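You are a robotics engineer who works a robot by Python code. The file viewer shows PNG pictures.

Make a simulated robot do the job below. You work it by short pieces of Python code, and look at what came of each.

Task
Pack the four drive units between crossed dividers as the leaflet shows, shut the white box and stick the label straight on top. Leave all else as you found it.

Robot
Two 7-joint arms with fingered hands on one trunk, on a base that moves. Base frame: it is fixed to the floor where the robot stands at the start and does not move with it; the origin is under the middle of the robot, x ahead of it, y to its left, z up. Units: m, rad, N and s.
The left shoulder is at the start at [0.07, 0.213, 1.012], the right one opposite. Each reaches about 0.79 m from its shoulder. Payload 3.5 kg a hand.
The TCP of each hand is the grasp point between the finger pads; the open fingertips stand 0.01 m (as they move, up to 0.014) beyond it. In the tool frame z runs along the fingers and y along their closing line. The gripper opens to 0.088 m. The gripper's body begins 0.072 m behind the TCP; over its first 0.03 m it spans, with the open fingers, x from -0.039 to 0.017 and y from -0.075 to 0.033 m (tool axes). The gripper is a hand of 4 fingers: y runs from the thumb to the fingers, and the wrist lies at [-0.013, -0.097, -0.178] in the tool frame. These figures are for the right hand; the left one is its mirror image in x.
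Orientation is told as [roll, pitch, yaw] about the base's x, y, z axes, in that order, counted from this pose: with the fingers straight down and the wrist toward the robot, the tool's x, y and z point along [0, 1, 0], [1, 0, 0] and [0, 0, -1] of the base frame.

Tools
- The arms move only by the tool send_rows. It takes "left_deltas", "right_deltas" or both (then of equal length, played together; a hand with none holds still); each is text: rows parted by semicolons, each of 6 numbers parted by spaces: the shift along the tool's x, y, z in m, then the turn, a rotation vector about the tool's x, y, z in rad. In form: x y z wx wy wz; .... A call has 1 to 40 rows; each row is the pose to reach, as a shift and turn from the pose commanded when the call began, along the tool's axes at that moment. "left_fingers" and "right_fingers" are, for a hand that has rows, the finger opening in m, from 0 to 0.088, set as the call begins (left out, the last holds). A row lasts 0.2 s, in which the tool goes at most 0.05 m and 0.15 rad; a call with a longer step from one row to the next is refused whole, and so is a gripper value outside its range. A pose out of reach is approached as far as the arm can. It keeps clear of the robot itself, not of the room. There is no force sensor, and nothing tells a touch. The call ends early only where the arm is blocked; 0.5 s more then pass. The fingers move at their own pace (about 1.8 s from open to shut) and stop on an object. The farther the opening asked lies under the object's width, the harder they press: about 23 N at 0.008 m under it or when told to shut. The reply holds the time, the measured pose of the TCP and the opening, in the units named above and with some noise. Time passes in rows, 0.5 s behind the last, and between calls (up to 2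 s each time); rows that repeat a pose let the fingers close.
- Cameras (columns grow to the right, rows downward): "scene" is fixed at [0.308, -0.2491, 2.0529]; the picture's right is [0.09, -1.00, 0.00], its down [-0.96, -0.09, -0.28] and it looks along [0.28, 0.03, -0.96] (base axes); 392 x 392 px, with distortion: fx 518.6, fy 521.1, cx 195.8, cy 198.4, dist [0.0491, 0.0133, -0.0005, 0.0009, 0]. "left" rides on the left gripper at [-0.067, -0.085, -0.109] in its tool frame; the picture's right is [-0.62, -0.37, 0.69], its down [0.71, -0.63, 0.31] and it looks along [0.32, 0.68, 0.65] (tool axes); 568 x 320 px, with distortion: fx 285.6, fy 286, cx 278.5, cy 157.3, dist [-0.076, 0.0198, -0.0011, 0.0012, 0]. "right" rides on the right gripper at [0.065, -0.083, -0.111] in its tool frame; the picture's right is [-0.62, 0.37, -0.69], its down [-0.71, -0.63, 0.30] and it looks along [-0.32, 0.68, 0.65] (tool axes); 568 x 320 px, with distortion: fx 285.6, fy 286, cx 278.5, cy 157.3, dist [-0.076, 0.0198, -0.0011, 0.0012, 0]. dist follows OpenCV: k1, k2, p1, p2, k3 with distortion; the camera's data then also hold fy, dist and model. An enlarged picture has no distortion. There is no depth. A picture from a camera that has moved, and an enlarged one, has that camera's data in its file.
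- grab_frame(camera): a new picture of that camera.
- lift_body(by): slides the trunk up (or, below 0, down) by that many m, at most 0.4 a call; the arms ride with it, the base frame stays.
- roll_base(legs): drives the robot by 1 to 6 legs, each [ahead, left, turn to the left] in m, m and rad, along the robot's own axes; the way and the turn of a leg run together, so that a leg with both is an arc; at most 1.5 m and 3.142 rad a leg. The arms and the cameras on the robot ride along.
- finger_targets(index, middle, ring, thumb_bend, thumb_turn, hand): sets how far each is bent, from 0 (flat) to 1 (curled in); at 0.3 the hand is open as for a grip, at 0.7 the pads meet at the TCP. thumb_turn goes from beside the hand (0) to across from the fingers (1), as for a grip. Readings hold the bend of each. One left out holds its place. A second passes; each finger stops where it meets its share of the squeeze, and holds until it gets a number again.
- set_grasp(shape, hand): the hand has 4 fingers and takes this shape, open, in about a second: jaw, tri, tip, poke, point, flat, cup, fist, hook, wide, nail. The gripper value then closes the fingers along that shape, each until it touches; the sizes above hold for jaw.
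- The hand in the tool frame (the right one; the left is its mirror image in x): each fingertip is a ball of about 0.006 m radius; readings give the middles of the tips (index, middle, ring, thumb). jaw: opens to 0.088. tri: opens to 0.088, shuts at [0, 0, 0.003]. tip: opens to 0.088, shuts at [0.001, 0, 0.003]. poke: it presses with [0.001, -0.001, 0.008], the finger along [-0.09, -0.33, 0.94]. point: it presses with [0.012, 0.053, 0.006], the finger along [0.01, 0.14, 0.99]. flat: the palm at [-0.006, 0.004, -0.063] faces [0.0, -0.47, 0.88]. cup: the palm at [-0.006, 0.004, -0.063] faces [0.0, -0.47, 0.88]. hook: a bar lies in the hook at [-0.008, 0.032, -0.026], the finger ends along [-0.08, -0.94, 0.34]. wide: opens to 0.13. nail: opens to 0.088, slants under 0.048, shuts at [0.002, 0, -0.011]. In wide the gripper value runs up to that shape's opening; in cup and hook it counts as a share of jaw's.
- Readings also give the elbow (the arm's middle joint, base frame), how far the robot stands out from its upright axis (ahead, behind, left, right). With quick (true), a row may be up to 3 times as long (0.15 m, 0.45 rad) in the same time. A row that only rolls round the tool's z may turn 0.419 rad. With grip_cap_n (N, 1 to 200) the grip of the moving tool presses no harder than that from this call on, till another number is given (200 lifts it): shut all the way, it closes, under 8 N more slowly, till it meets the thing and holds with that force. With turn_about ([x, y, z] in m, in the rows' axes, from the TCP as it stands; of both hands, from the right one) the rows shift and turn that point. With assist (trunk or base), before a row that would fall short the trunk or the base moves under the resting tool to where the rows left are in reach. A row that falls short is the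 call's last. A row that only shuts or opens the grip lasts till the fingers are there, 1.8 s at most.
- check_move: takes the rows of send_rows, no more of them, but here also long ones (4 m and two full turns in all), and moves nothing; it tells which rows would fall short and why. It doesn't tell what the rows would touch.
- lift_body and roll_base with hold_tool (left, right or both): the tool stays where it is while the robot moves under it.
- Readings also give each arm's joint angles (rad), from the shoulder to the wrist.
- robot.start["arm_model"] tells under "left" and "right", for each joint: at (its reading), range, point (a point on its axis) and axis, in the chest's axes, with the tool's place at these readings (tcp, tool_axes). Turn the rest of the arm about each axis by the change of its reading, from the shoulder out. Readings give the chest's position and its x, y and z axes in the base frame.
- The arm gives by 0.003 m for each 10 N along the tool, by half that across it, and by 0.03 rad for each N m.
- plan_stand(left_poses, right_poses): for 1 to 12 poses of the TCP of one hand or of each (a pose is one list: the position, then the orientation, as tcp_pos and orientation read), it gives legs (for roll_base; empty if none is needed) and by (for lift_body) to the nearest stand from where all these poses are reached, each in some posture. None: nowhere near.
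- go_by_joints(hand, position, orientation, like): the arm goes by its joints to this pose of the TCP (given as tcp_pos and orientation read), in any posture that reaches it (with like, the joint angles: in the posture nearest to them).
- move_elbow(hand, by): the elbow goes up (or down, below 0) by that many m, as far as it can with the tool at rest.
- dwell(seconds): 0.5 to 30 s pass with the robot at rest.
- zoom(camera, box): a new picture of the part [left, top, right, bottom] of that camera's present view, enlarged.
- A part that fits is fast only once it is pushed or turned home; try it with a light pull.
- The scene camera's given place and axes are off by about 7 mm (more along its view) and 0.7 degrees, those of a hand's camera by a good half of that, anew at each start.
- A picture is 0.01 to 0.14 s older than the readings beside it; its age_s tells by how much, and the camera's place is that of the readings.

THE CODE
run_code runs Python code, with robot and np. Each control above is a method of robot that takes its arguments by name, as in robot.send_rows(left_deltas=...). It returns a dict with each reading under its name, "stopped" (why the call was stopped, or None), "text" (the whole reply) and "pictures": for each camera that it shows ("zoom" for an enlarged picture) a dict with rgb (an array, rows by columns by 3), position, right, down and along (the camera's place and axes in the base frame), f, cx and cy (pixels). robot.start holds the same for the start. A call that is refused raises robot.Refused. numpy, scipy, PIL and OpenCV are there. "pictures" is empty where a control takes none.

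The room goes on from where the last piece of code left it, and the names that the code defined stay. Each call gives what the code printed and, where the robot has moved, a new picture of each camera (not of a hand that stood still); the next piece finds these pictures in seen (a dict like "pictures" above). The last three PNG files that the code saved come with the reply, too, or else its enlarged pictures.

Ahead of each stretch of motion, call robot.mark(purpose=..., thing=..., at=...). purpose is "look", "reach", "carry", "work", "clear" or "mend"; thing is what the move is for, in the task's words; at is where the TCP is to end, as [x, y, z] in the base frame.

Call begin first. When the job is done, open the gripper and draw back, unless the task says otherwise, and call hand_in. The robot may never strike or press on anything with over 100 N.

Request:
begin()

```text
The code runs in /workdir/runs/start0.
clock: 0.0
left_tcp_pos: [0.557, -0.0122, 1.0079]
left_orientation: [0.0, 0.003, 0.0]
left_finger_gap: 0.0874
left_shape: jaw
left_bend: [0.3, 0.3, 0.3, 0.3, 0.97]
left_fingertips: [[-0.0049, 0.0492, 0.0024], [0.0095, 0.0499, 0.0025], [0.023, 0.0495, -0.0006], [0.0004, -0.0495, 0.0007]]
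left_joint angles: [2.505, -0.054, 0.97, 1.344, 1.023, -0.412, -0.147]
left_elbow: [0.2559, 0.1737, 1.2378]
right_tcp_pos: [0.3816, -0.4131, 0.9972]
right_orientation: [0.001, 0.003, -0.001]
right_finger_gap: 0.0873
right_shape: jaw
right_bend: [0.3, 0.3, 0.3, 0.3, 0.97]
right_fingertips: [[0.0053, 0.0482, 0.0015], [-0.0094, 0.0497, 0.0029], [-0.0236, 0.0502, 0.0002], [0.0001, -0.0496, 0.0009]]
right_joint angles: [2.941, -0.059, -1.1, 2.075, -0.864, -0.445, -0.431]
right_elbow: [0.1396, -0.223, 1.3005]
trunk travel left (down, up): [-0.575, 0.265]
robot x, y, heading: [-0.0019, 0.0023, 0.002]
stands out: [0.62, 0.265, 0.274, 0.473]
chest position: [0.0036, -0.0022, 1.0124]
chest axes: [[1.0, 0.0, -0.0025], [0.0, 1.0, 0.0012], [0.0025, -0.0012, 1.0]]
at 0 s; pictures: scene, right, left
```

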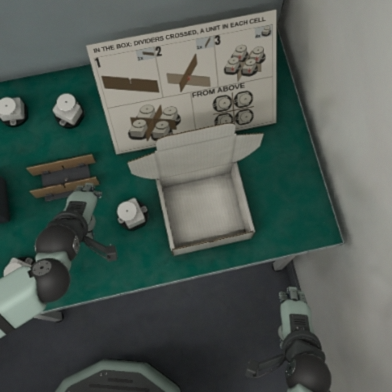

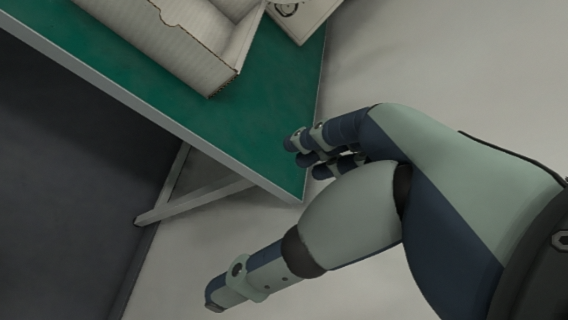

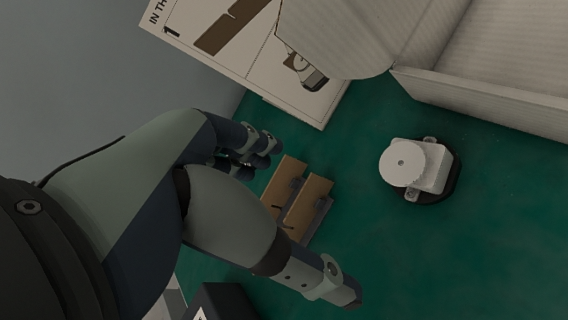

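```python
import numpy as np, cv2
from PIL import Image
print(robot.start.keys())
print(robot.start['arm_model'])
for k,p in robot.start['pictures'].items():
    print(k,{a:b for a,b in p.items() if a!='rgb'})
def zs(cam,box,name):
    r=robot.zoom(camera=cam,box=box)
    p=r['pictures']['zoom']
    Image.fromarray(p['rgb']).save(name)
    print(name,p['rgb'].shape,{a:b for a,b in p.items() if a!='rgb'})
    return p
z1=zs('scene',[80,0,290,160],'z1.png')
z2=zs('scene',[115,115,275,275],'z2.png')
z3=zs('scene',[0,80,160,240],'z3.png')
```

```text
dict_keys(['stopped', 'text', 'clock', 'left_tcp_pos', 'left_orientation', 'left_finger_gap', 'left_shape', 'left_bend', 'left_fingertips', 'left_joint angles', 'left_elbow', 'right_tcp_pos', 'right_orientation', 'right_finger_gap', 'right_shape', 'right_bend', 'right_fingertips', 'right_joint angles', 'right_elbow', 'trunk travel left (down, up)', 'robot x, y, heading', 'stands out', 'chest position', 'chest axes', 'pictures', 'arm_model'])
{'left': {'at': [2.5042, -0.05323, 0.9697, 1.34303, 1.02346, -0.41137, -0.14661], 'range': [[-1.15192, 2.96706], [-0.40143, 2.56563], [-2.56563, 2.56563], [0.03491, 2.51327], [-1.46608, 1.46608], [-2.00713, 2.00713], [-3.00197, 3.00197]], 'point': [[0.0674, 0.1466, 0.0002], [0.0674, 0.2141, 0.0001], [0.1199, 0.2094, 0.0713], [0.2546, 0.1748, 0.2267], [0.3908, -0.0018, 0.2121], [0.4537, 0.0024, 0.1766], [0.4869, 0.0023, 0.1328]], 'axis': [[0.0, -1.0, 0.0012], [-0.8051, 0.0007, 0.5931], [-0.5923, 0.0523, -0.804], [0.6819, 0.5642, -0.4655], [0.4801, 0.135, 0.8668], [0.1164, -0.9891, 0.0896], [-0.605, 0.0009, 0.7963]], 'slides': [False, False, False, False, False, False, False], 'tcp': [0.5513, -0.0104, -0.0008], 'tool_axes': [[-0.0001, 1.0, -0.0012], [1.0, 0.0001, 0.0039], [0.0039, -0.0012, -1.0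]]}, 'right': {'at': [2.94036, -0.05969, -1.09991, 2.0745, -0.86429, -0.44506, -0.43127], 'range': [[-1.15192, 2.96706], [-0.40143, 2.56563], [-2.56563, 2.56563], [0.03491, 2.51327], [-1.46608, 1.46608], [-2.00713, 2.00713], [-3.00197, 3.00197]], 'point': [[0.0674, -0.1442, 0.0005], [0.0674, -0.2117, 0.0006], [0.0849, -0.2063, 0.0872], [0.1387, -0.2195, 0.2883], [0.2174, -0.4095, 0.2008], [0.2794, -0.4226, 0.166], [0.3127, -0.4226, 0.1222]], 'axis': [[0.0, -1.0, 0.0012], [0.9803, -0.0002, -0.1974], [0.1971, 0.0608, 0.9785], [0.8683, 0.4526, -0.203], [-0.3923, 0.376, -0.8395], [-0.3327, -0.9088, -0.2516], [0.6051, -0.0011, -0.7961]], 'slides': [False, False, False, False, False, False, False], 'tcp': [0.377, -0.4102, -0.0114], 'tool_axes': [[-0.0001, 1.0, -0.0014], [1.0, 0.0001, 0.0041], [0.0041, -0.0014, -1.0]]}}
scene {'position': array([ 0.308 , -0.2491,  2.0529]), 'right': array([ 0.0936, -0.9956,  0.    ]), 'down': array([-0.9558, -0.0898, -0.2801]), 'along': array([ 0.2789,  0.0262, -0.96  ]), 'f': 518.6, 'cx': 195.8, 'cy': 198.4, 'fy': 521.1, 'dist': array([ 0.0491,  0.0133, -0.0005,  0.0009,  0.    ]), 'model': 'radial', 'age_s': 0.043}
right {'position': array([ 0.2982, -0.3456,  1.1087]), 'right': array([ 0.3704, -0.6197,  0.692 ]), 'down': array([-0.6289, -0.7155, -0.3042]), 'along': array([ 0.6836, -0.3225, -0.6547]), 'f': 285.6, 'cx': 278.5, 'cy': 157.3, 'fy': 286.0, 'dist': array([-0.076 ,  0.0198, -0.0011,  0.0012,  0.    ]), 'model': 'radial', 'age_s': 0.04}
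left {'position': array([ 0.4717, -0.0802,  1.1169]), 'right': array([-0.3701, -0.6201, -0.6917]), 'down': array([-0.63  ,  0.7148, -0.3036]), 'along': array([ 0.6827,  0.3235, -0.6552]), 'f': 285.6, 'cx': 278.5, 'cy': 157.3, 'fy': 286.0, 'dist': array([-0.076 ,  0.0198, -0.0011,  0.0012,  0.    ]), 'model': 'radial', 'age_s': 0.041}
z1.png (392, 392, 3) {'position': array([ 0.308 , -0.2491,  2.0529]), 'right': array([ 0.0936, -0.9956,  0.    ]), 'down': array([-0.9558, -0.0898, -0.2801]), 'along': array([ 0.2789,  0.0262, -0.96  ]), 'f': 970.4, 'cx': 216.1, 'cy': 367.2, 'age_s': 0.043}
z2.png (392, 392, 3) {'position': array([ 0.308 , -0.2491,  2.0529]), 'right': array([ 0.0936, -0.9956,  0.    ]), 'down': array([-0.9558, -0.0898, -0.2801]), 'along': array([ 0.2789,  0.0262, -0.96  ]), 'f': 1271.7, 'cx': 198.0, 'cy': 204.1, 'age_s': 0.043}
z3.png (392, 392, 3) {'position': array([ 0.308 , -0.2491,  2.0529]), 'right': array([ 0.0936, -0.9956,  0.    ]), 'down': array([-0.9558, -0.0898, -0.2801]), 'along': array([ 0.2789,  0.0262, -0.96  ]), 'f': 1280.0, 'cx': 480.1, 'cy': 289.8, 'age_s': 0.043}
at 0 s; pictures: z1.png, z2.png, z3.png
```

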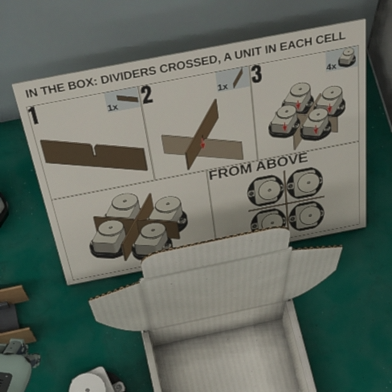

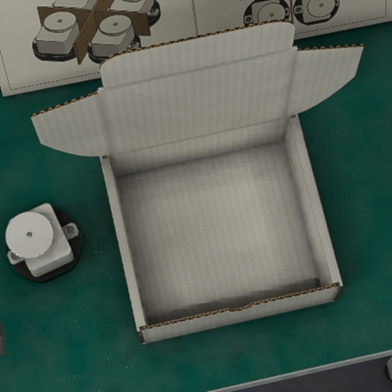

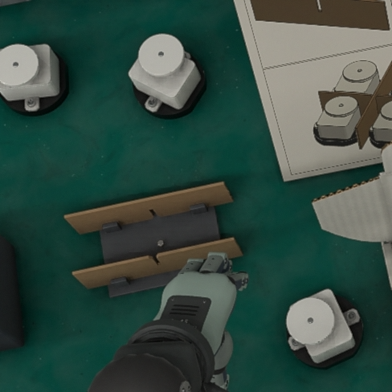

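```python
def zs(cam,box,name,scale=2):
    r=robot.zoom(camera=cam,box=box)
    p=r['pictures']['zoom']
    im=Image.fromarray(p['rgb']); im=im.resize((im.width*scale,im.height*scale),Image.BICUBIC); im.save(name)
    print(name,p['rgb'].shape,{a:b for a,b in p.items() if a in('f','cx','cy')})
    return p
z1=zs('scene',[85,25,185,125],'z1.png')
z2=zs('scene',[180,10,290,120],'z2.png')
z3=zs('scene',[180,70,265,155],'z3.png')
```

```text
z1.png (392, 392, 3) {'f': 2039.4, 'cx': 434.3, 'cy': 676.3}
z2.png (392, 392, 3) {'f': 1853.9, 'cx': 56.3, 'cy': 667.7}
z3.png (392, 392, 3) {'f': 2395.1, 'cx': 72.8, 'cy': 589.6}
at 0 s; pictures: z1.png, z2.png, z3.png
```

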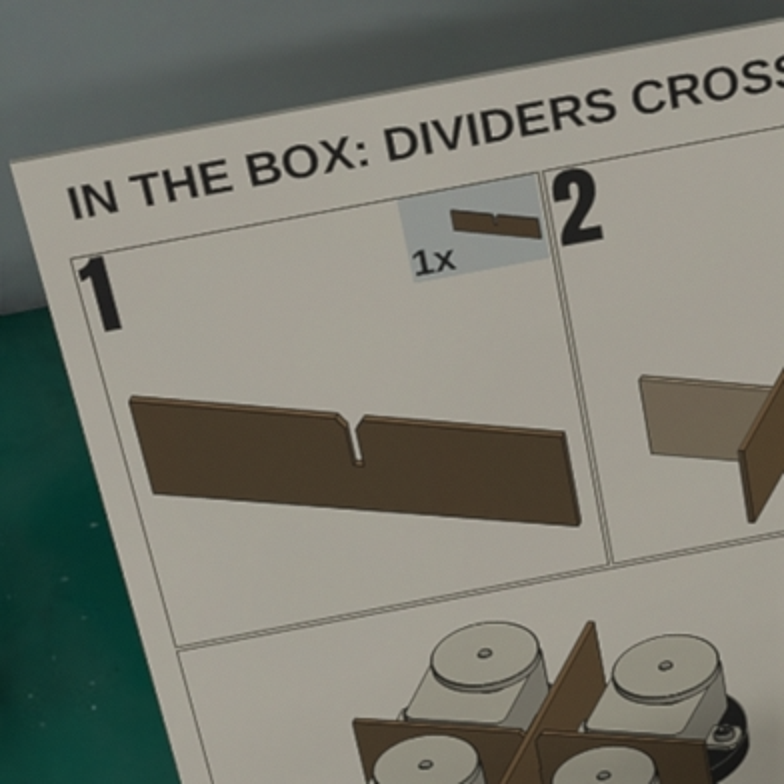

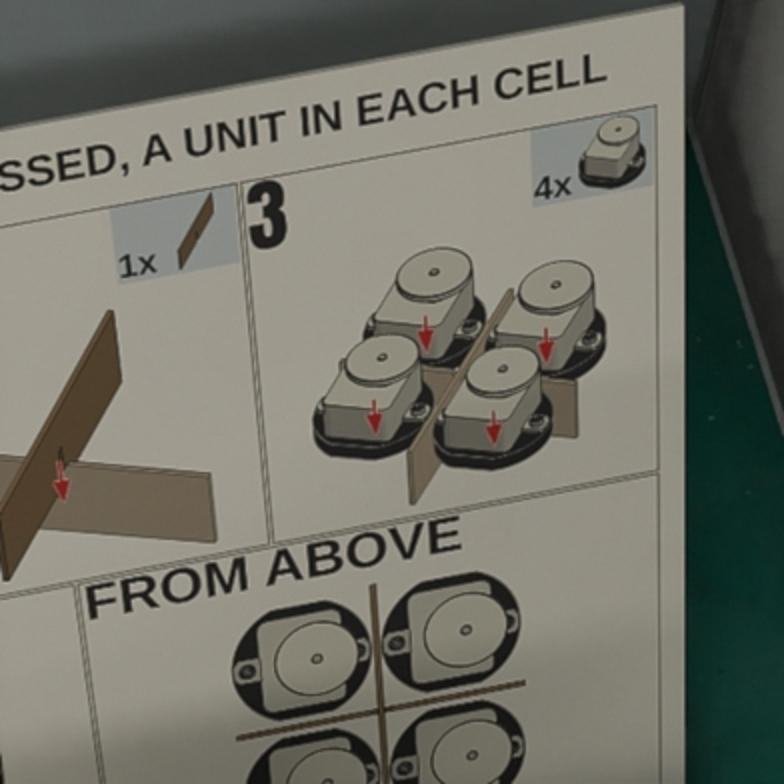

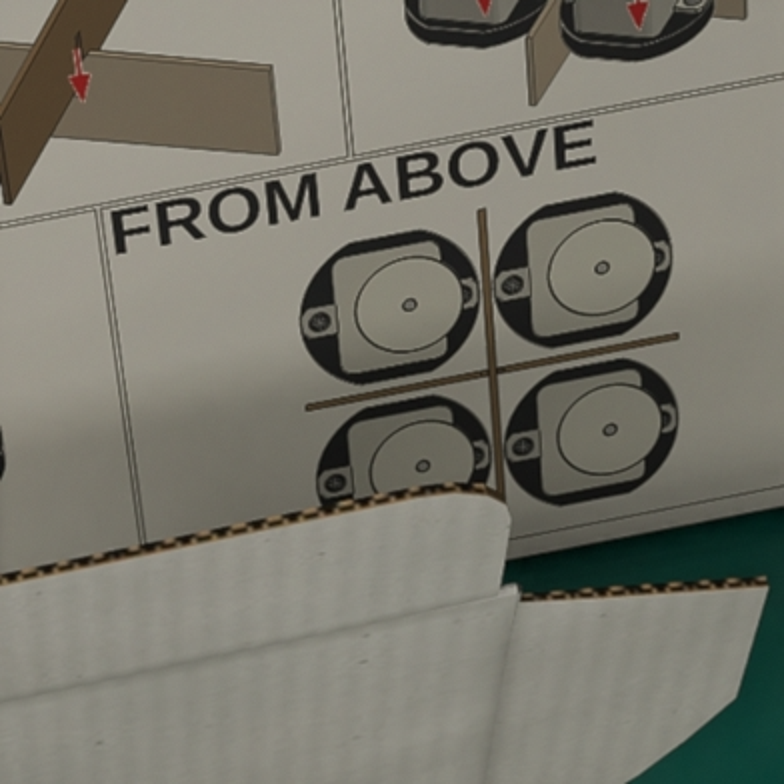

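```python
z1=zs('left',[230,130,370,270],'z1.png')
z2=zs('left',[340,90,500,230],'z2.png')
z3=zs('right',[80,0,340,130],'z3.png')
```

```text
z1.png (319, 568, 3) {'f': 640.6, 'cx': 234.7, 'cy': 61.5}
z2.png (319, 568, 3) {'f': 624.0, 'cx': -36.2, 'cy': 152.6}
z3.png (319, 568, 3) {'f': 595.3, 'cx': 436.9, 'cy': 360.3}
at 0 s; pictures: z1.png, z2.png, z3.png
```

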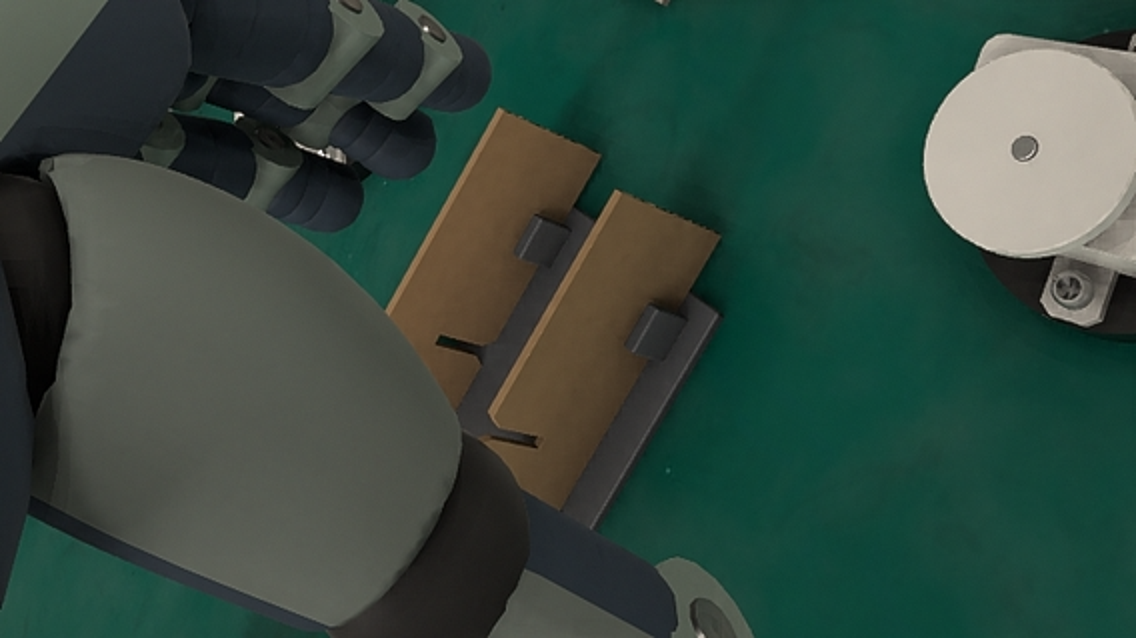

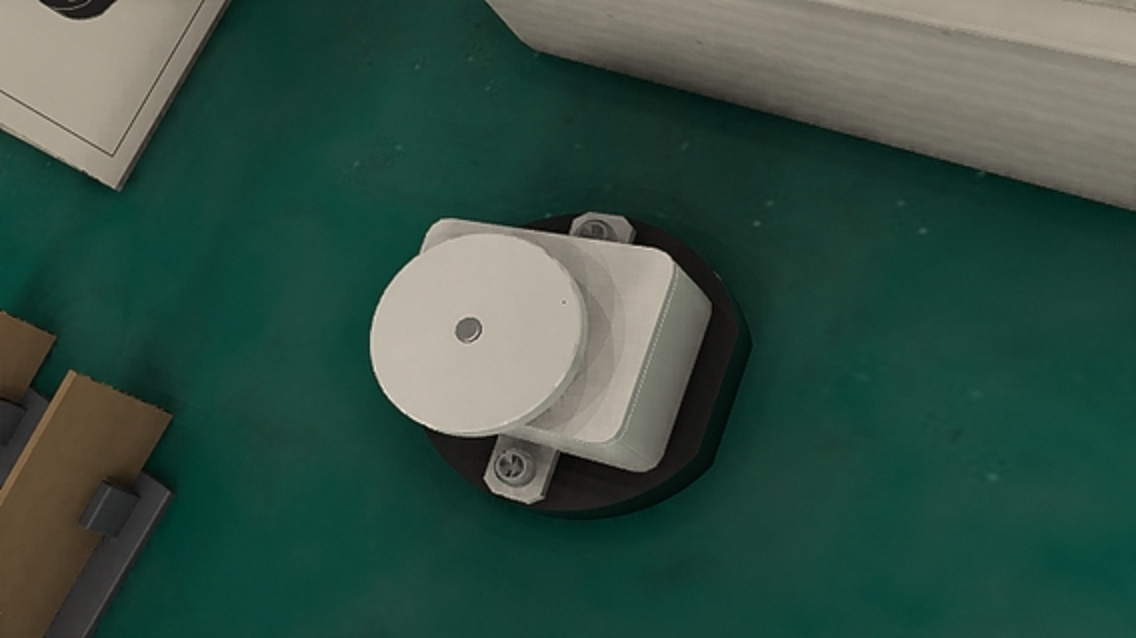

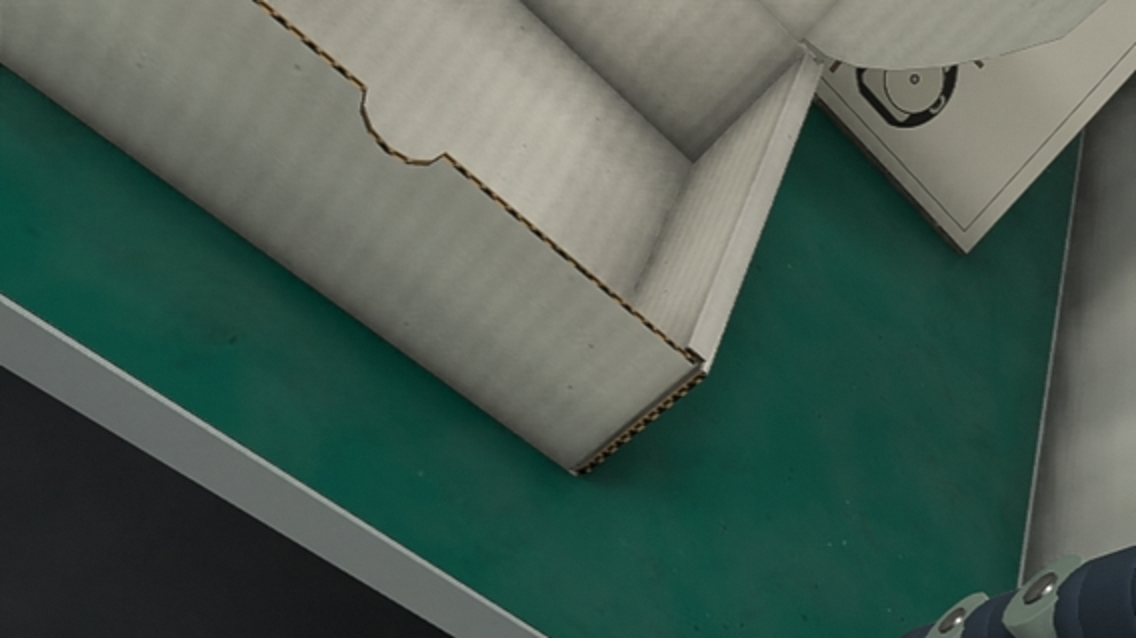

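```python
z1=zs('scene',[0,150,130,330],'z1.png')
z2=zs('left',[130,230,330,320],'z2.png')
z3=zs('scene',[0,0,392,392],'z3.png',3)
```

```text
z1.png (392, 392, 3) {'f': 1138.2, 'cx': 430.8, 'cy': 105.5}
z2.png (319, 568, 3) {'f': 778.9, 'cx': 424.0, 'cy': -162.4}
z3.png (392, 392, 3) {'f': 522.3, 'cx': 195.9, 'cy': 197.6}
at 0 s; pictures: z1.png, z2.png, z3.png
```

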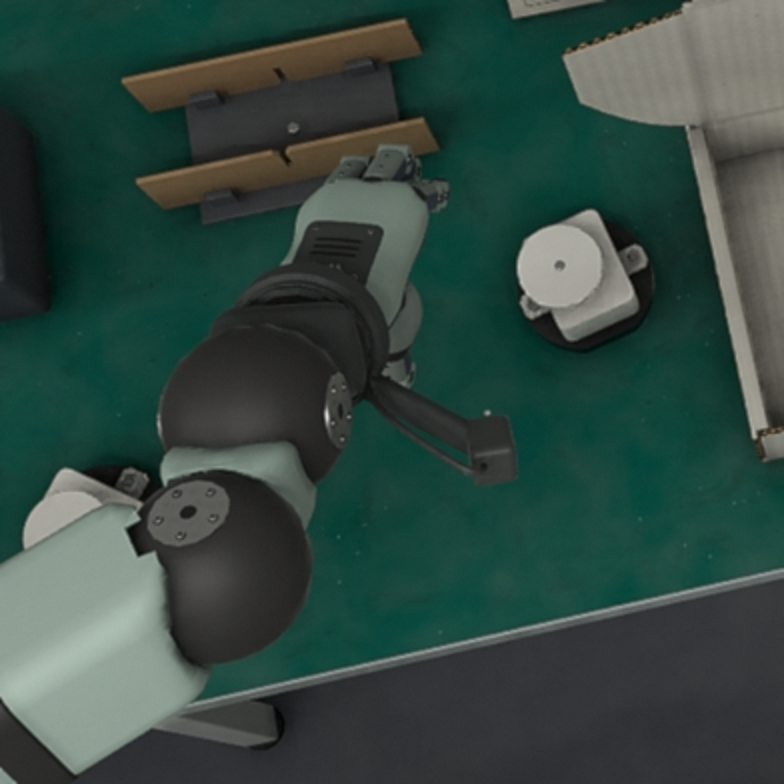

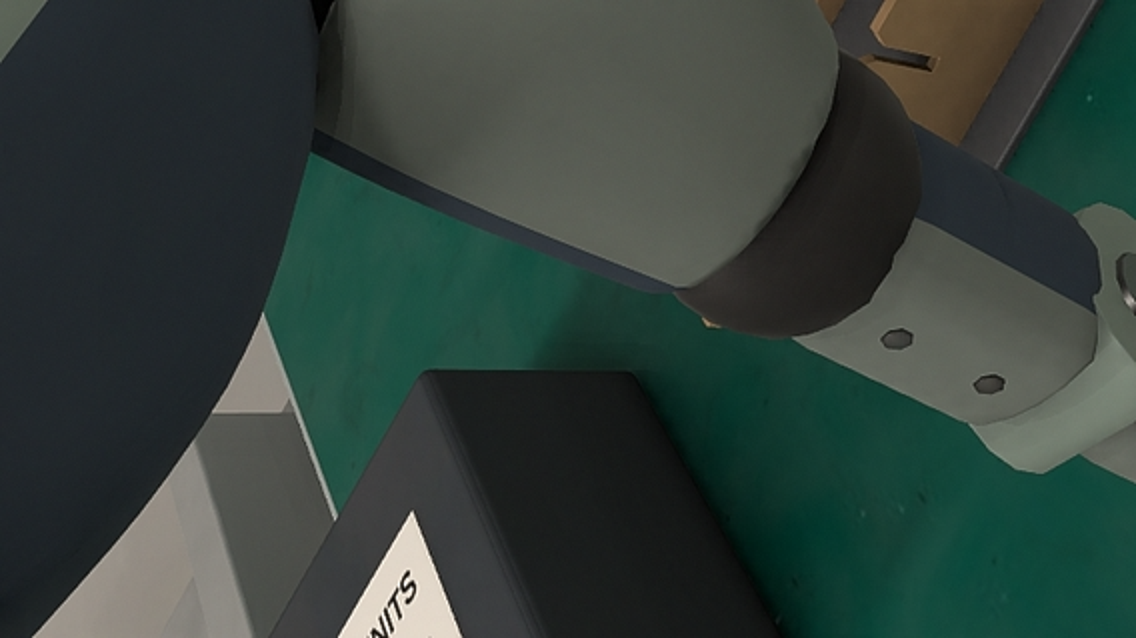

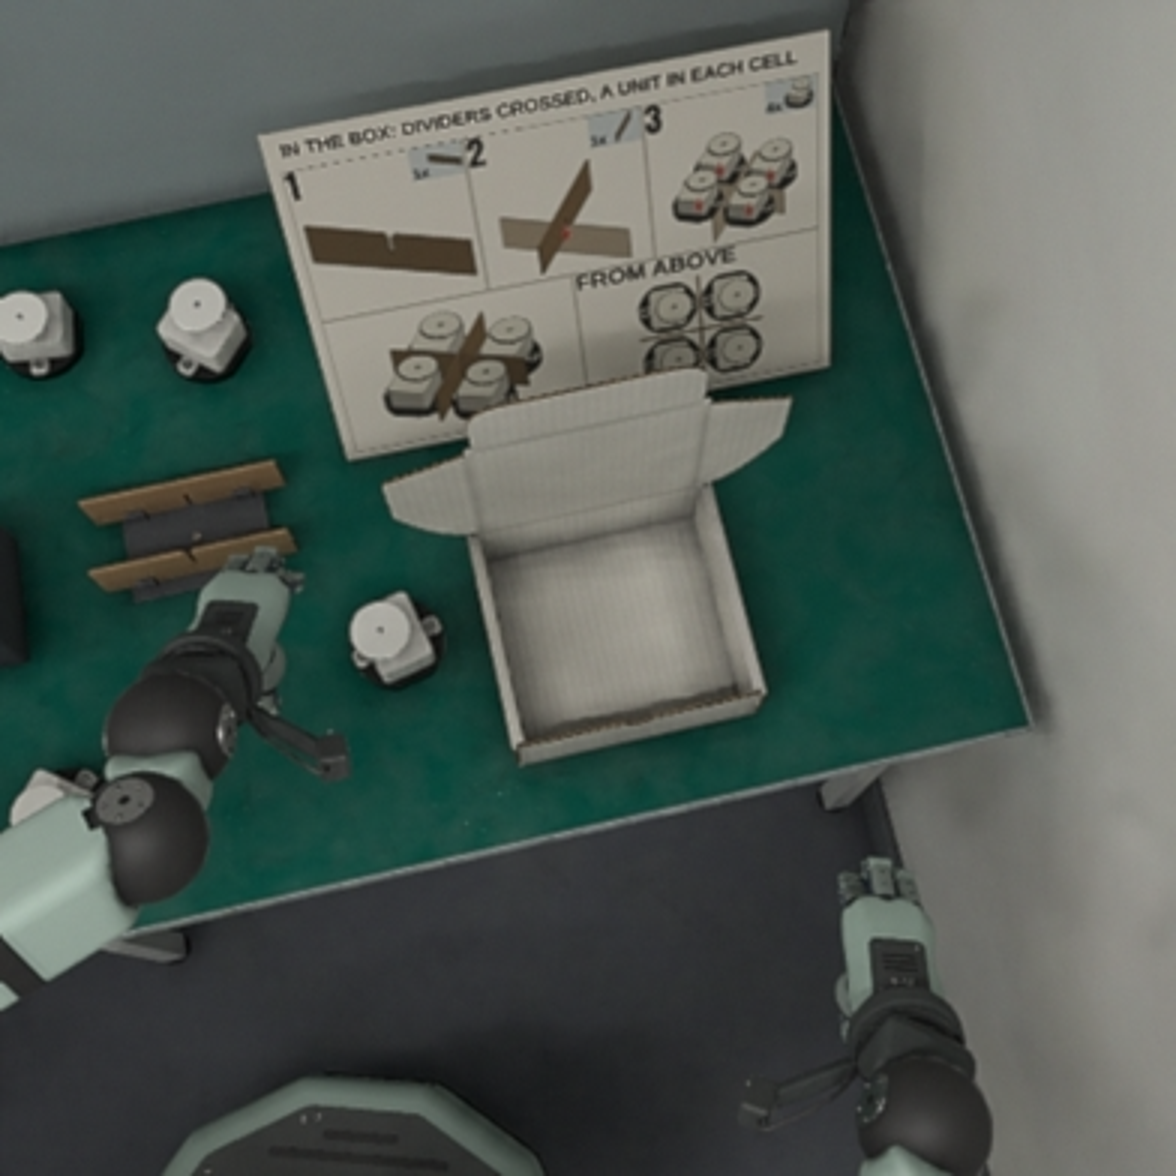

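```python
import pickle
from scipy.spatial.transform import Rotation as Rot
from scipy.optimize import least_squares
np.set_printoptions(precision=4,suppress=True,linewidth=150)
def Kmat(p):
    return np.array([[p['f'],0,p['cx']],[0,p.get('fy',p['f']),p['cy']],[0,0,1.]])
def Rc(p): return np.array([p['right'],p['down'],p['along']]).T
def ray(p,uv):
    d=p.get('dist',None)
    pt=cv2.undistortPoints(np.array([[uv]],float),Kmat(p),None if d is None else np.array(d,float))[0,0]
    v=Rc(p)@np.array([pt[0],pt[1],1.]); return np.array(p['position'],float),v/np.linalg.norm(v)
def proj(p,X):
    X=np.atleast_2d(X); Xc=(X-np.array(p['position']))@Rc(p)
    d=p.get('dist',None)
    uv,_=cv2.projectPoints(Xc.astype(float),np.zeros(3),np.zeros(3),Kmat(p),np.zeros(5) if d is None else np.array(d,float))
    return uv[:,0,:]
def onz(p,uv,z):
    o,v=ray(p,uv); return o+v*(z-o[2])/v[2]
def tri(*obs):
    A=np.zeros((3,3));b=np.zeros(3);rs=[]
    for p,uv in obs:
        o,v=ray(p,uv);M=np.eye(3)-np.outer(v,v);A+=M;b+=M@o;rs.append((o,M))
    X=np.linalg.solve(A,b)
    return X,[round(float(np.linalg.norm(M@(X-o))),4) for o,M in rs]
def Z(cam,box,name=None,scale=2):
    r=robot.zoom(camera=cam,box=[int(b) for b in box])
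    p=dict(r['pictures']['zoom'])
    im=Image.fromarray(p['rgb']); im=im.resize((im.width*scale,im.height*scale),Image.BICUBIC)
    if name: im.save(name)
    p['rgb']=np.array(im); p['f']*=scale; p['cx']=(p['cx']+.5)*scale-.5; p['cy']=(p['cy']+.5)*scale-.5
    if 'fy' in p: p['fy']*=scale
    return p
S_box=Z('scene',[115,115,275,275],'z1.png',3)
R_box=Z('right',[80,0,340,130],None,2)
L_box=Z('left',[250,0,568,179],'z2.png',2)
S_div=Z('scene',[15,135,115,235],'z3.png',3)
L_div=Z('left',[230,130,370,270],None,2)
L_u=Z('left',[340,90,500,230],None,2)
print(S_box.keys())
```

```text
dict_keys(['position', 'right', 'down', 'along', 'f', 'cx', 'cy', 'age_s', 'rgb'])
at 0 s; pictures: z1.png, z2.png, z3.png
```

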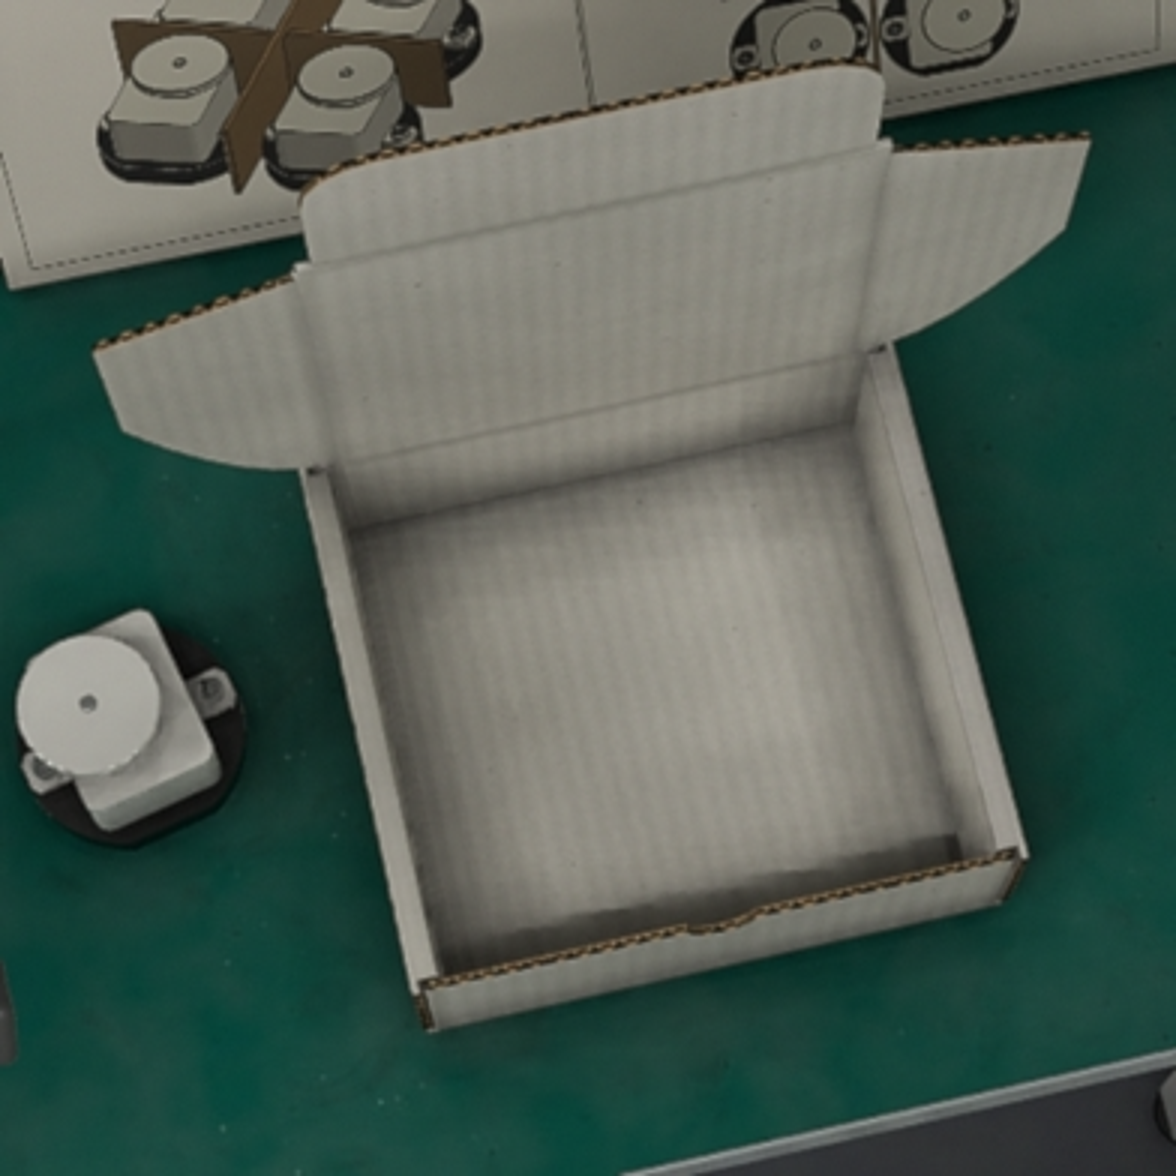

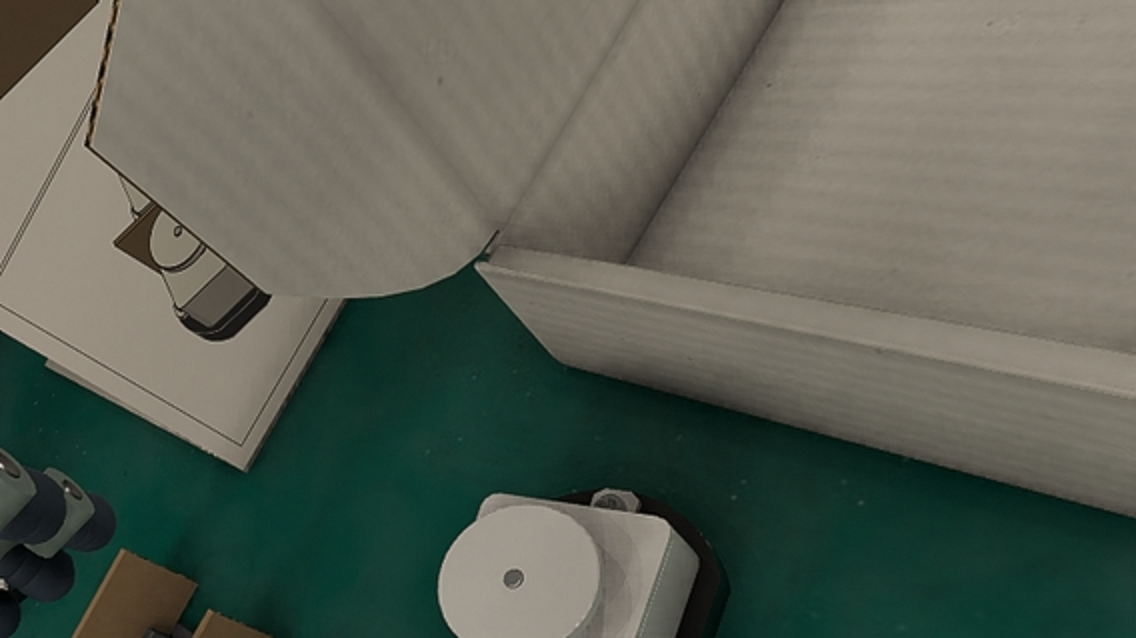

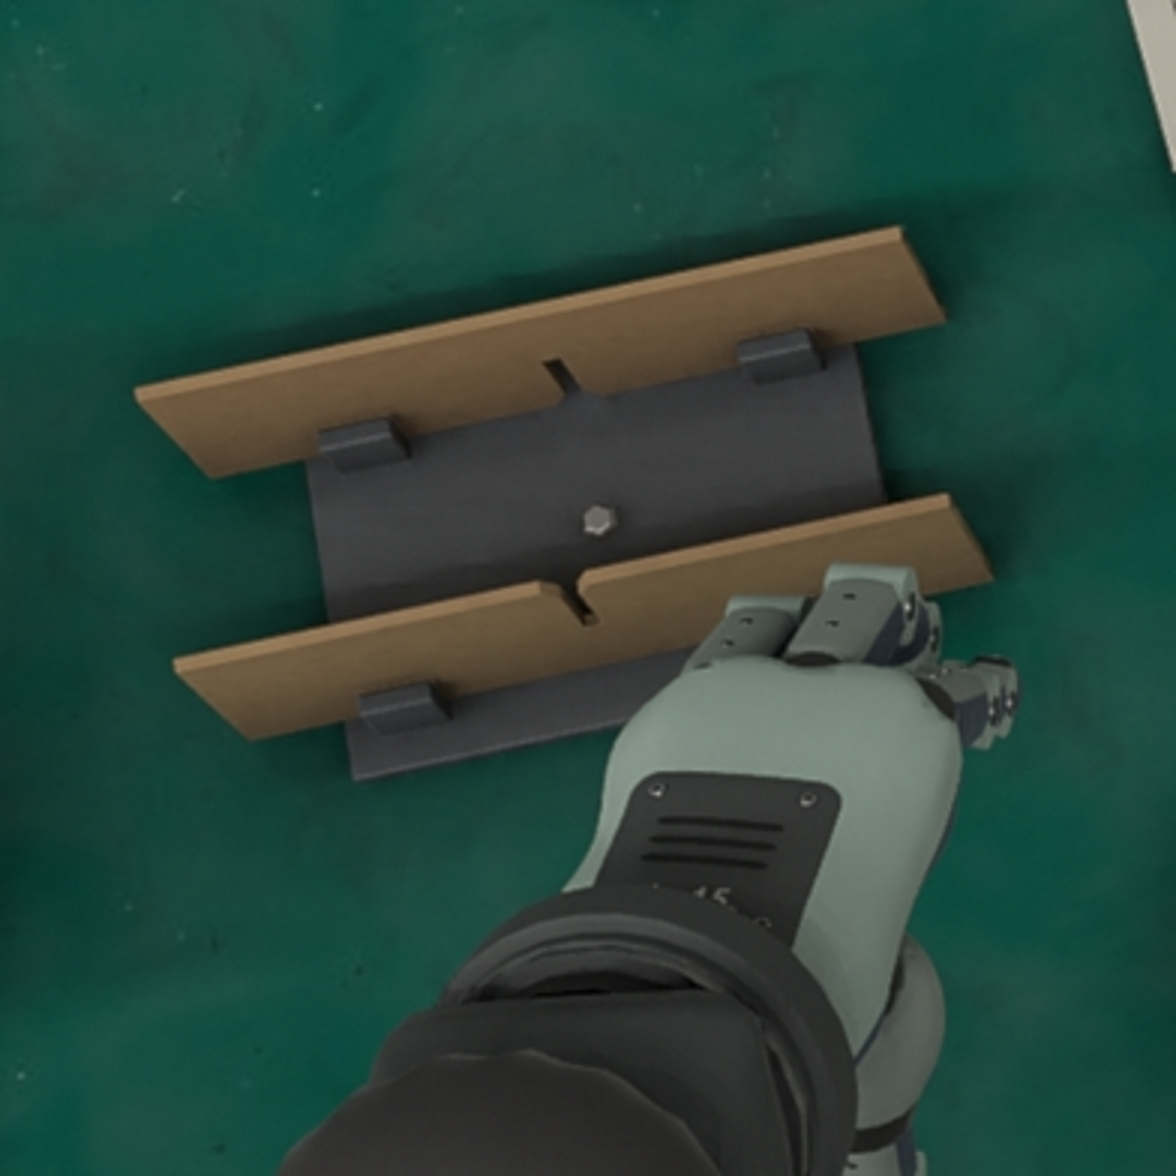

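```python
def T(n,*o):
    X,e=tri(*o); print(n,X,e); return X
T('shaftA',(S_box,(88,703)),(L_u,(468,329)))
T('box FR bottom',(S_box,(1002,903)),(R_box,(577,474)))
T('box FR top',(S_box,(1027,856)),(R_box,(708,373)))
T('box BR top',(S_box,(893,343)),(R_box,(824,62)))
T('box BR in bottom',(S_box,(853,422)),(R_box,(694,162)))
T('notch R',(S_box,(760,912)),(R_box,(445,155)))
T('notch L',(S_box,(688,928)),(R_box,(364,88)))
T('box BL top',(S_box,(300,470)),(L_box,(476,264)))
T('wingL tip',(S_box,(95,352)),(L_box,(87,146)))
T('wingL c2',(S_box,(123,430)),(L_box,(266,292)))
T('leaflet BL',(S_box,(10,290)),(L_box,(246,470)))
T('div far top R',(S_div,(902,228)),(L_div,(499,109)))
T('div far bot R',(S_div,(945,320)),(L_div,(601,156)))
T('div near top R',(S_div,(947,494)),(L_div,(616,191)))
T('div near bot R',(S_div,(993,579)),(L_div,(720,237)))
T('div near slot bot',(S_div,(590,622)),(L_div,(539,443)))
T('div far slot top',(S_div,(552,362)),(L_div,(439,341)))
```

```text
shaftA [ 0.6068 -0.0596  0.8651] [0.0028, 0.0028]
box FR bottom [ 0.5819 -0.3562  0.8088] [0.003, 0.003]
box FR top [ 0.5826 -0.3574  0.8782] [0.0025, 0.0025]
box BR top [ 0.749  -0.3034  0.8803] [0.0021, 0.0021]
box BR in bottom [ 0.7452 -0.2954  0.8104] [0.0018, 0.0018]
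notch R [ 0.5557 -0.2752  0.8794] [0.0026, 0.0026]
notch L [ 0.5485 -0.2537  0.8798] [0.0022, 0.0022]
box BL top [ 0.6888 -0.1194  0.8723] [0.0032, 0.0032]
wingL tip [ 0.6761 -0.072   1.0086] [0.0036, 0.0036]
wingL c2 [ 0.6746 -0.0727  0.9423] [0.0039, 0.0039]
leaflet BL [ 0.7709 -0.0046  0.7983] [0.0053, 0.0053]
div far top R [0.7489 0.0473 0.8446] [0.0045, 0.0045]
div far bot R [0.7464 0.0466 0.7955] [0.0049, 0.0049]
div near top R [0.6914 0.0295 0.8445] [0.0042, 0.0042]
div near bot R [0.6881 0.0279 0.7971] [0.0041, 0.0041]
div near slot bot [0.6676 0.1078 0.8147] [0.0048, 0.0048]
div far slot top [0.7236 0.1244 0.8164] [0.0051, 0.0051]
at 0 s; pictures: none, as the robot has not moved
```

```python
S_all=Z('scene',[0,0,392,392],None,3)
zt=0.805
P={}
for n,uv,z in [('tabFR',(1030,725),zt),('tabF_L',(140,932),zt),('tabBR',(833,90),zt),('tabB_L',(0,245),zt),('legR foot',(835,800),0.0),('legL foot',(172,945),0.0),
  ('B',(197,304),.865),('C',(20,317),.865),('A',(380,630),.865),('D',(45,815),.865),('basefront',(380,1078),0.3),('blockFR',(25,662),zt),
  ('boxFL',(521,765),zt),('boxFR',(757,712),zt),('leafTL',(259,135),1.02),('leafTR',(829,31),1.02),('leafBL',(348,461),zt),('leafBR',(830,365),zt),('wallfloor',(885,800),0),('wallfloor2',(900,860),0)]:
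    P[n]=onz(S_all,uv,z)
d=P['tabF_L']-P['tabFR']; th=np.arctan2(d[1],d[0])-np.pi/2; print('table yaw',np.degrees(th))
d=P['boxFL']-P['boxFR']; print('box yaw',np.degrees(np.arctan2(d[1],d[0])-np.pi/2))
def Rz(a): return Rot.from_euler('z',a).as_matrix()
for n in P: print(n,P[n],Rz(th).T@P[n])
for i in range(4):
    r=robot.grab_frame(camera='left'); print(r.get('left_tcp_pos'),r.get('left_orientation'),r['pictures']['left']['position'],r['pictures']['left']['along'])
print(r.keys()); print(r['text'])
```

```text
table yaw 18.442241282873436
box yaw 18.179043498723818
tabFR [ 0.5938 -0.5812  0.805 ] [ 0.3794 -0.7392  0.805 ]
tabF_L [0.364  0.1079 0.805 ] [ 0.3794 -0.0128  0.805 ]
tabBR [ 1.1698 -0.3928  0.805 ] [ 0.9855 -0.7427  0.805 ]
tabB_L [0.9426 0.3351 0.805 ] [1.0002 0.0197 0.805 ]
legR foot [ 0.6536 -0.5418  0.    ] [ 0.4487 -0.7207  0.    ]
legL foot [0.3878 0.2945 0.    ] [0.4611 0.1567 0.    ]
B [0.8734 0.1324 0.865 ] [ 0.8704 -0.1507  0.865 ]
C [0.8478 0.2772 0.865 ] [ 0.892  -0.0052  0.865 ]
A [ 0.6083 -0.0565  0.865 ] [ 0.5592 -0.246   0.865 ]
D [0.4405 0.1775 0.865 ] [0.474  0.0291 0.865 ]
basefront [ 0.2596 -0.0296  0.3   ] [ 0.2369 -0.1102  0.3   ]
blockFR [0.5694 0.2393 0.805 ] [0.6158 0.0469 0.805 ]
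boxFL [ 0.5227 -0.1743  0.805 ] [ 0.4407 -0.3307  0.805 ]
boxFR [ 0.5838 -0.3604  0.805 ] [ 0.4398 -0.5266  0.805 ]
leafTL [0.9422 0.0591 1.02  ] [ 0.9125 -0.242   1.02  ]
leafTR [ 1.0731 -0.3624  1.02  ] [ 0.9033 -0.6832  1.02  ]
leafBL [ 0.7685 -0.0002  0.805 ] [ 0.729  -0.2433  0.805 ]
leafBR [ 0.8957 -0.4039  0.805 ] [ 0.722  -0.6665  0.805 ]
wallfloor [ 0.6598 -0.6072  0.    ] [ 0.4338 -0.7847  0.    ]
wallfloor2 [ 0.5833 -0.6298  0.    ] [ 0.3541 -0.782   0.    ]
None None [ 0.4717 -0.0802  1.1169] [ 0.6827  0.3235 -0.6552]
None None [ 0.4717 -0.0802  1.1169] [ 0.6827  0.3235 -0.6552]
None None [ 0.4717 -0.0802  1.1169] [ 0.6827  0.3235 -0.6552]
None None [ 0.4717 -0.0802  1.1169] [ 0.6827  0.3235 -0.6552]
dict_keys(['stopped', 'text', 'taken', 'pictures'])
taken
at 0 s; pictures: 020_zoom.png
```

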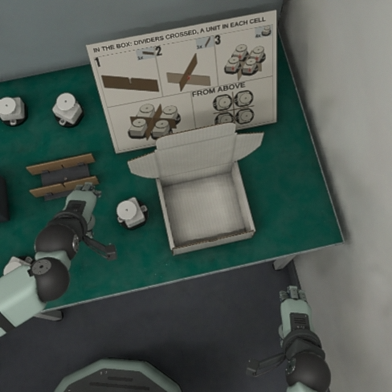

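```python
S_BC=Z('scene',[0,65,90,155],'z1.png',3)
S_A=Z('scene',[98,180,164,246],'z2.png',2)
S_leaf=Z('scene',[115,90,195,170],'z3.png',3)
```

```text
at 0 s; pictures: z1.png, z2.png, z3.png
```

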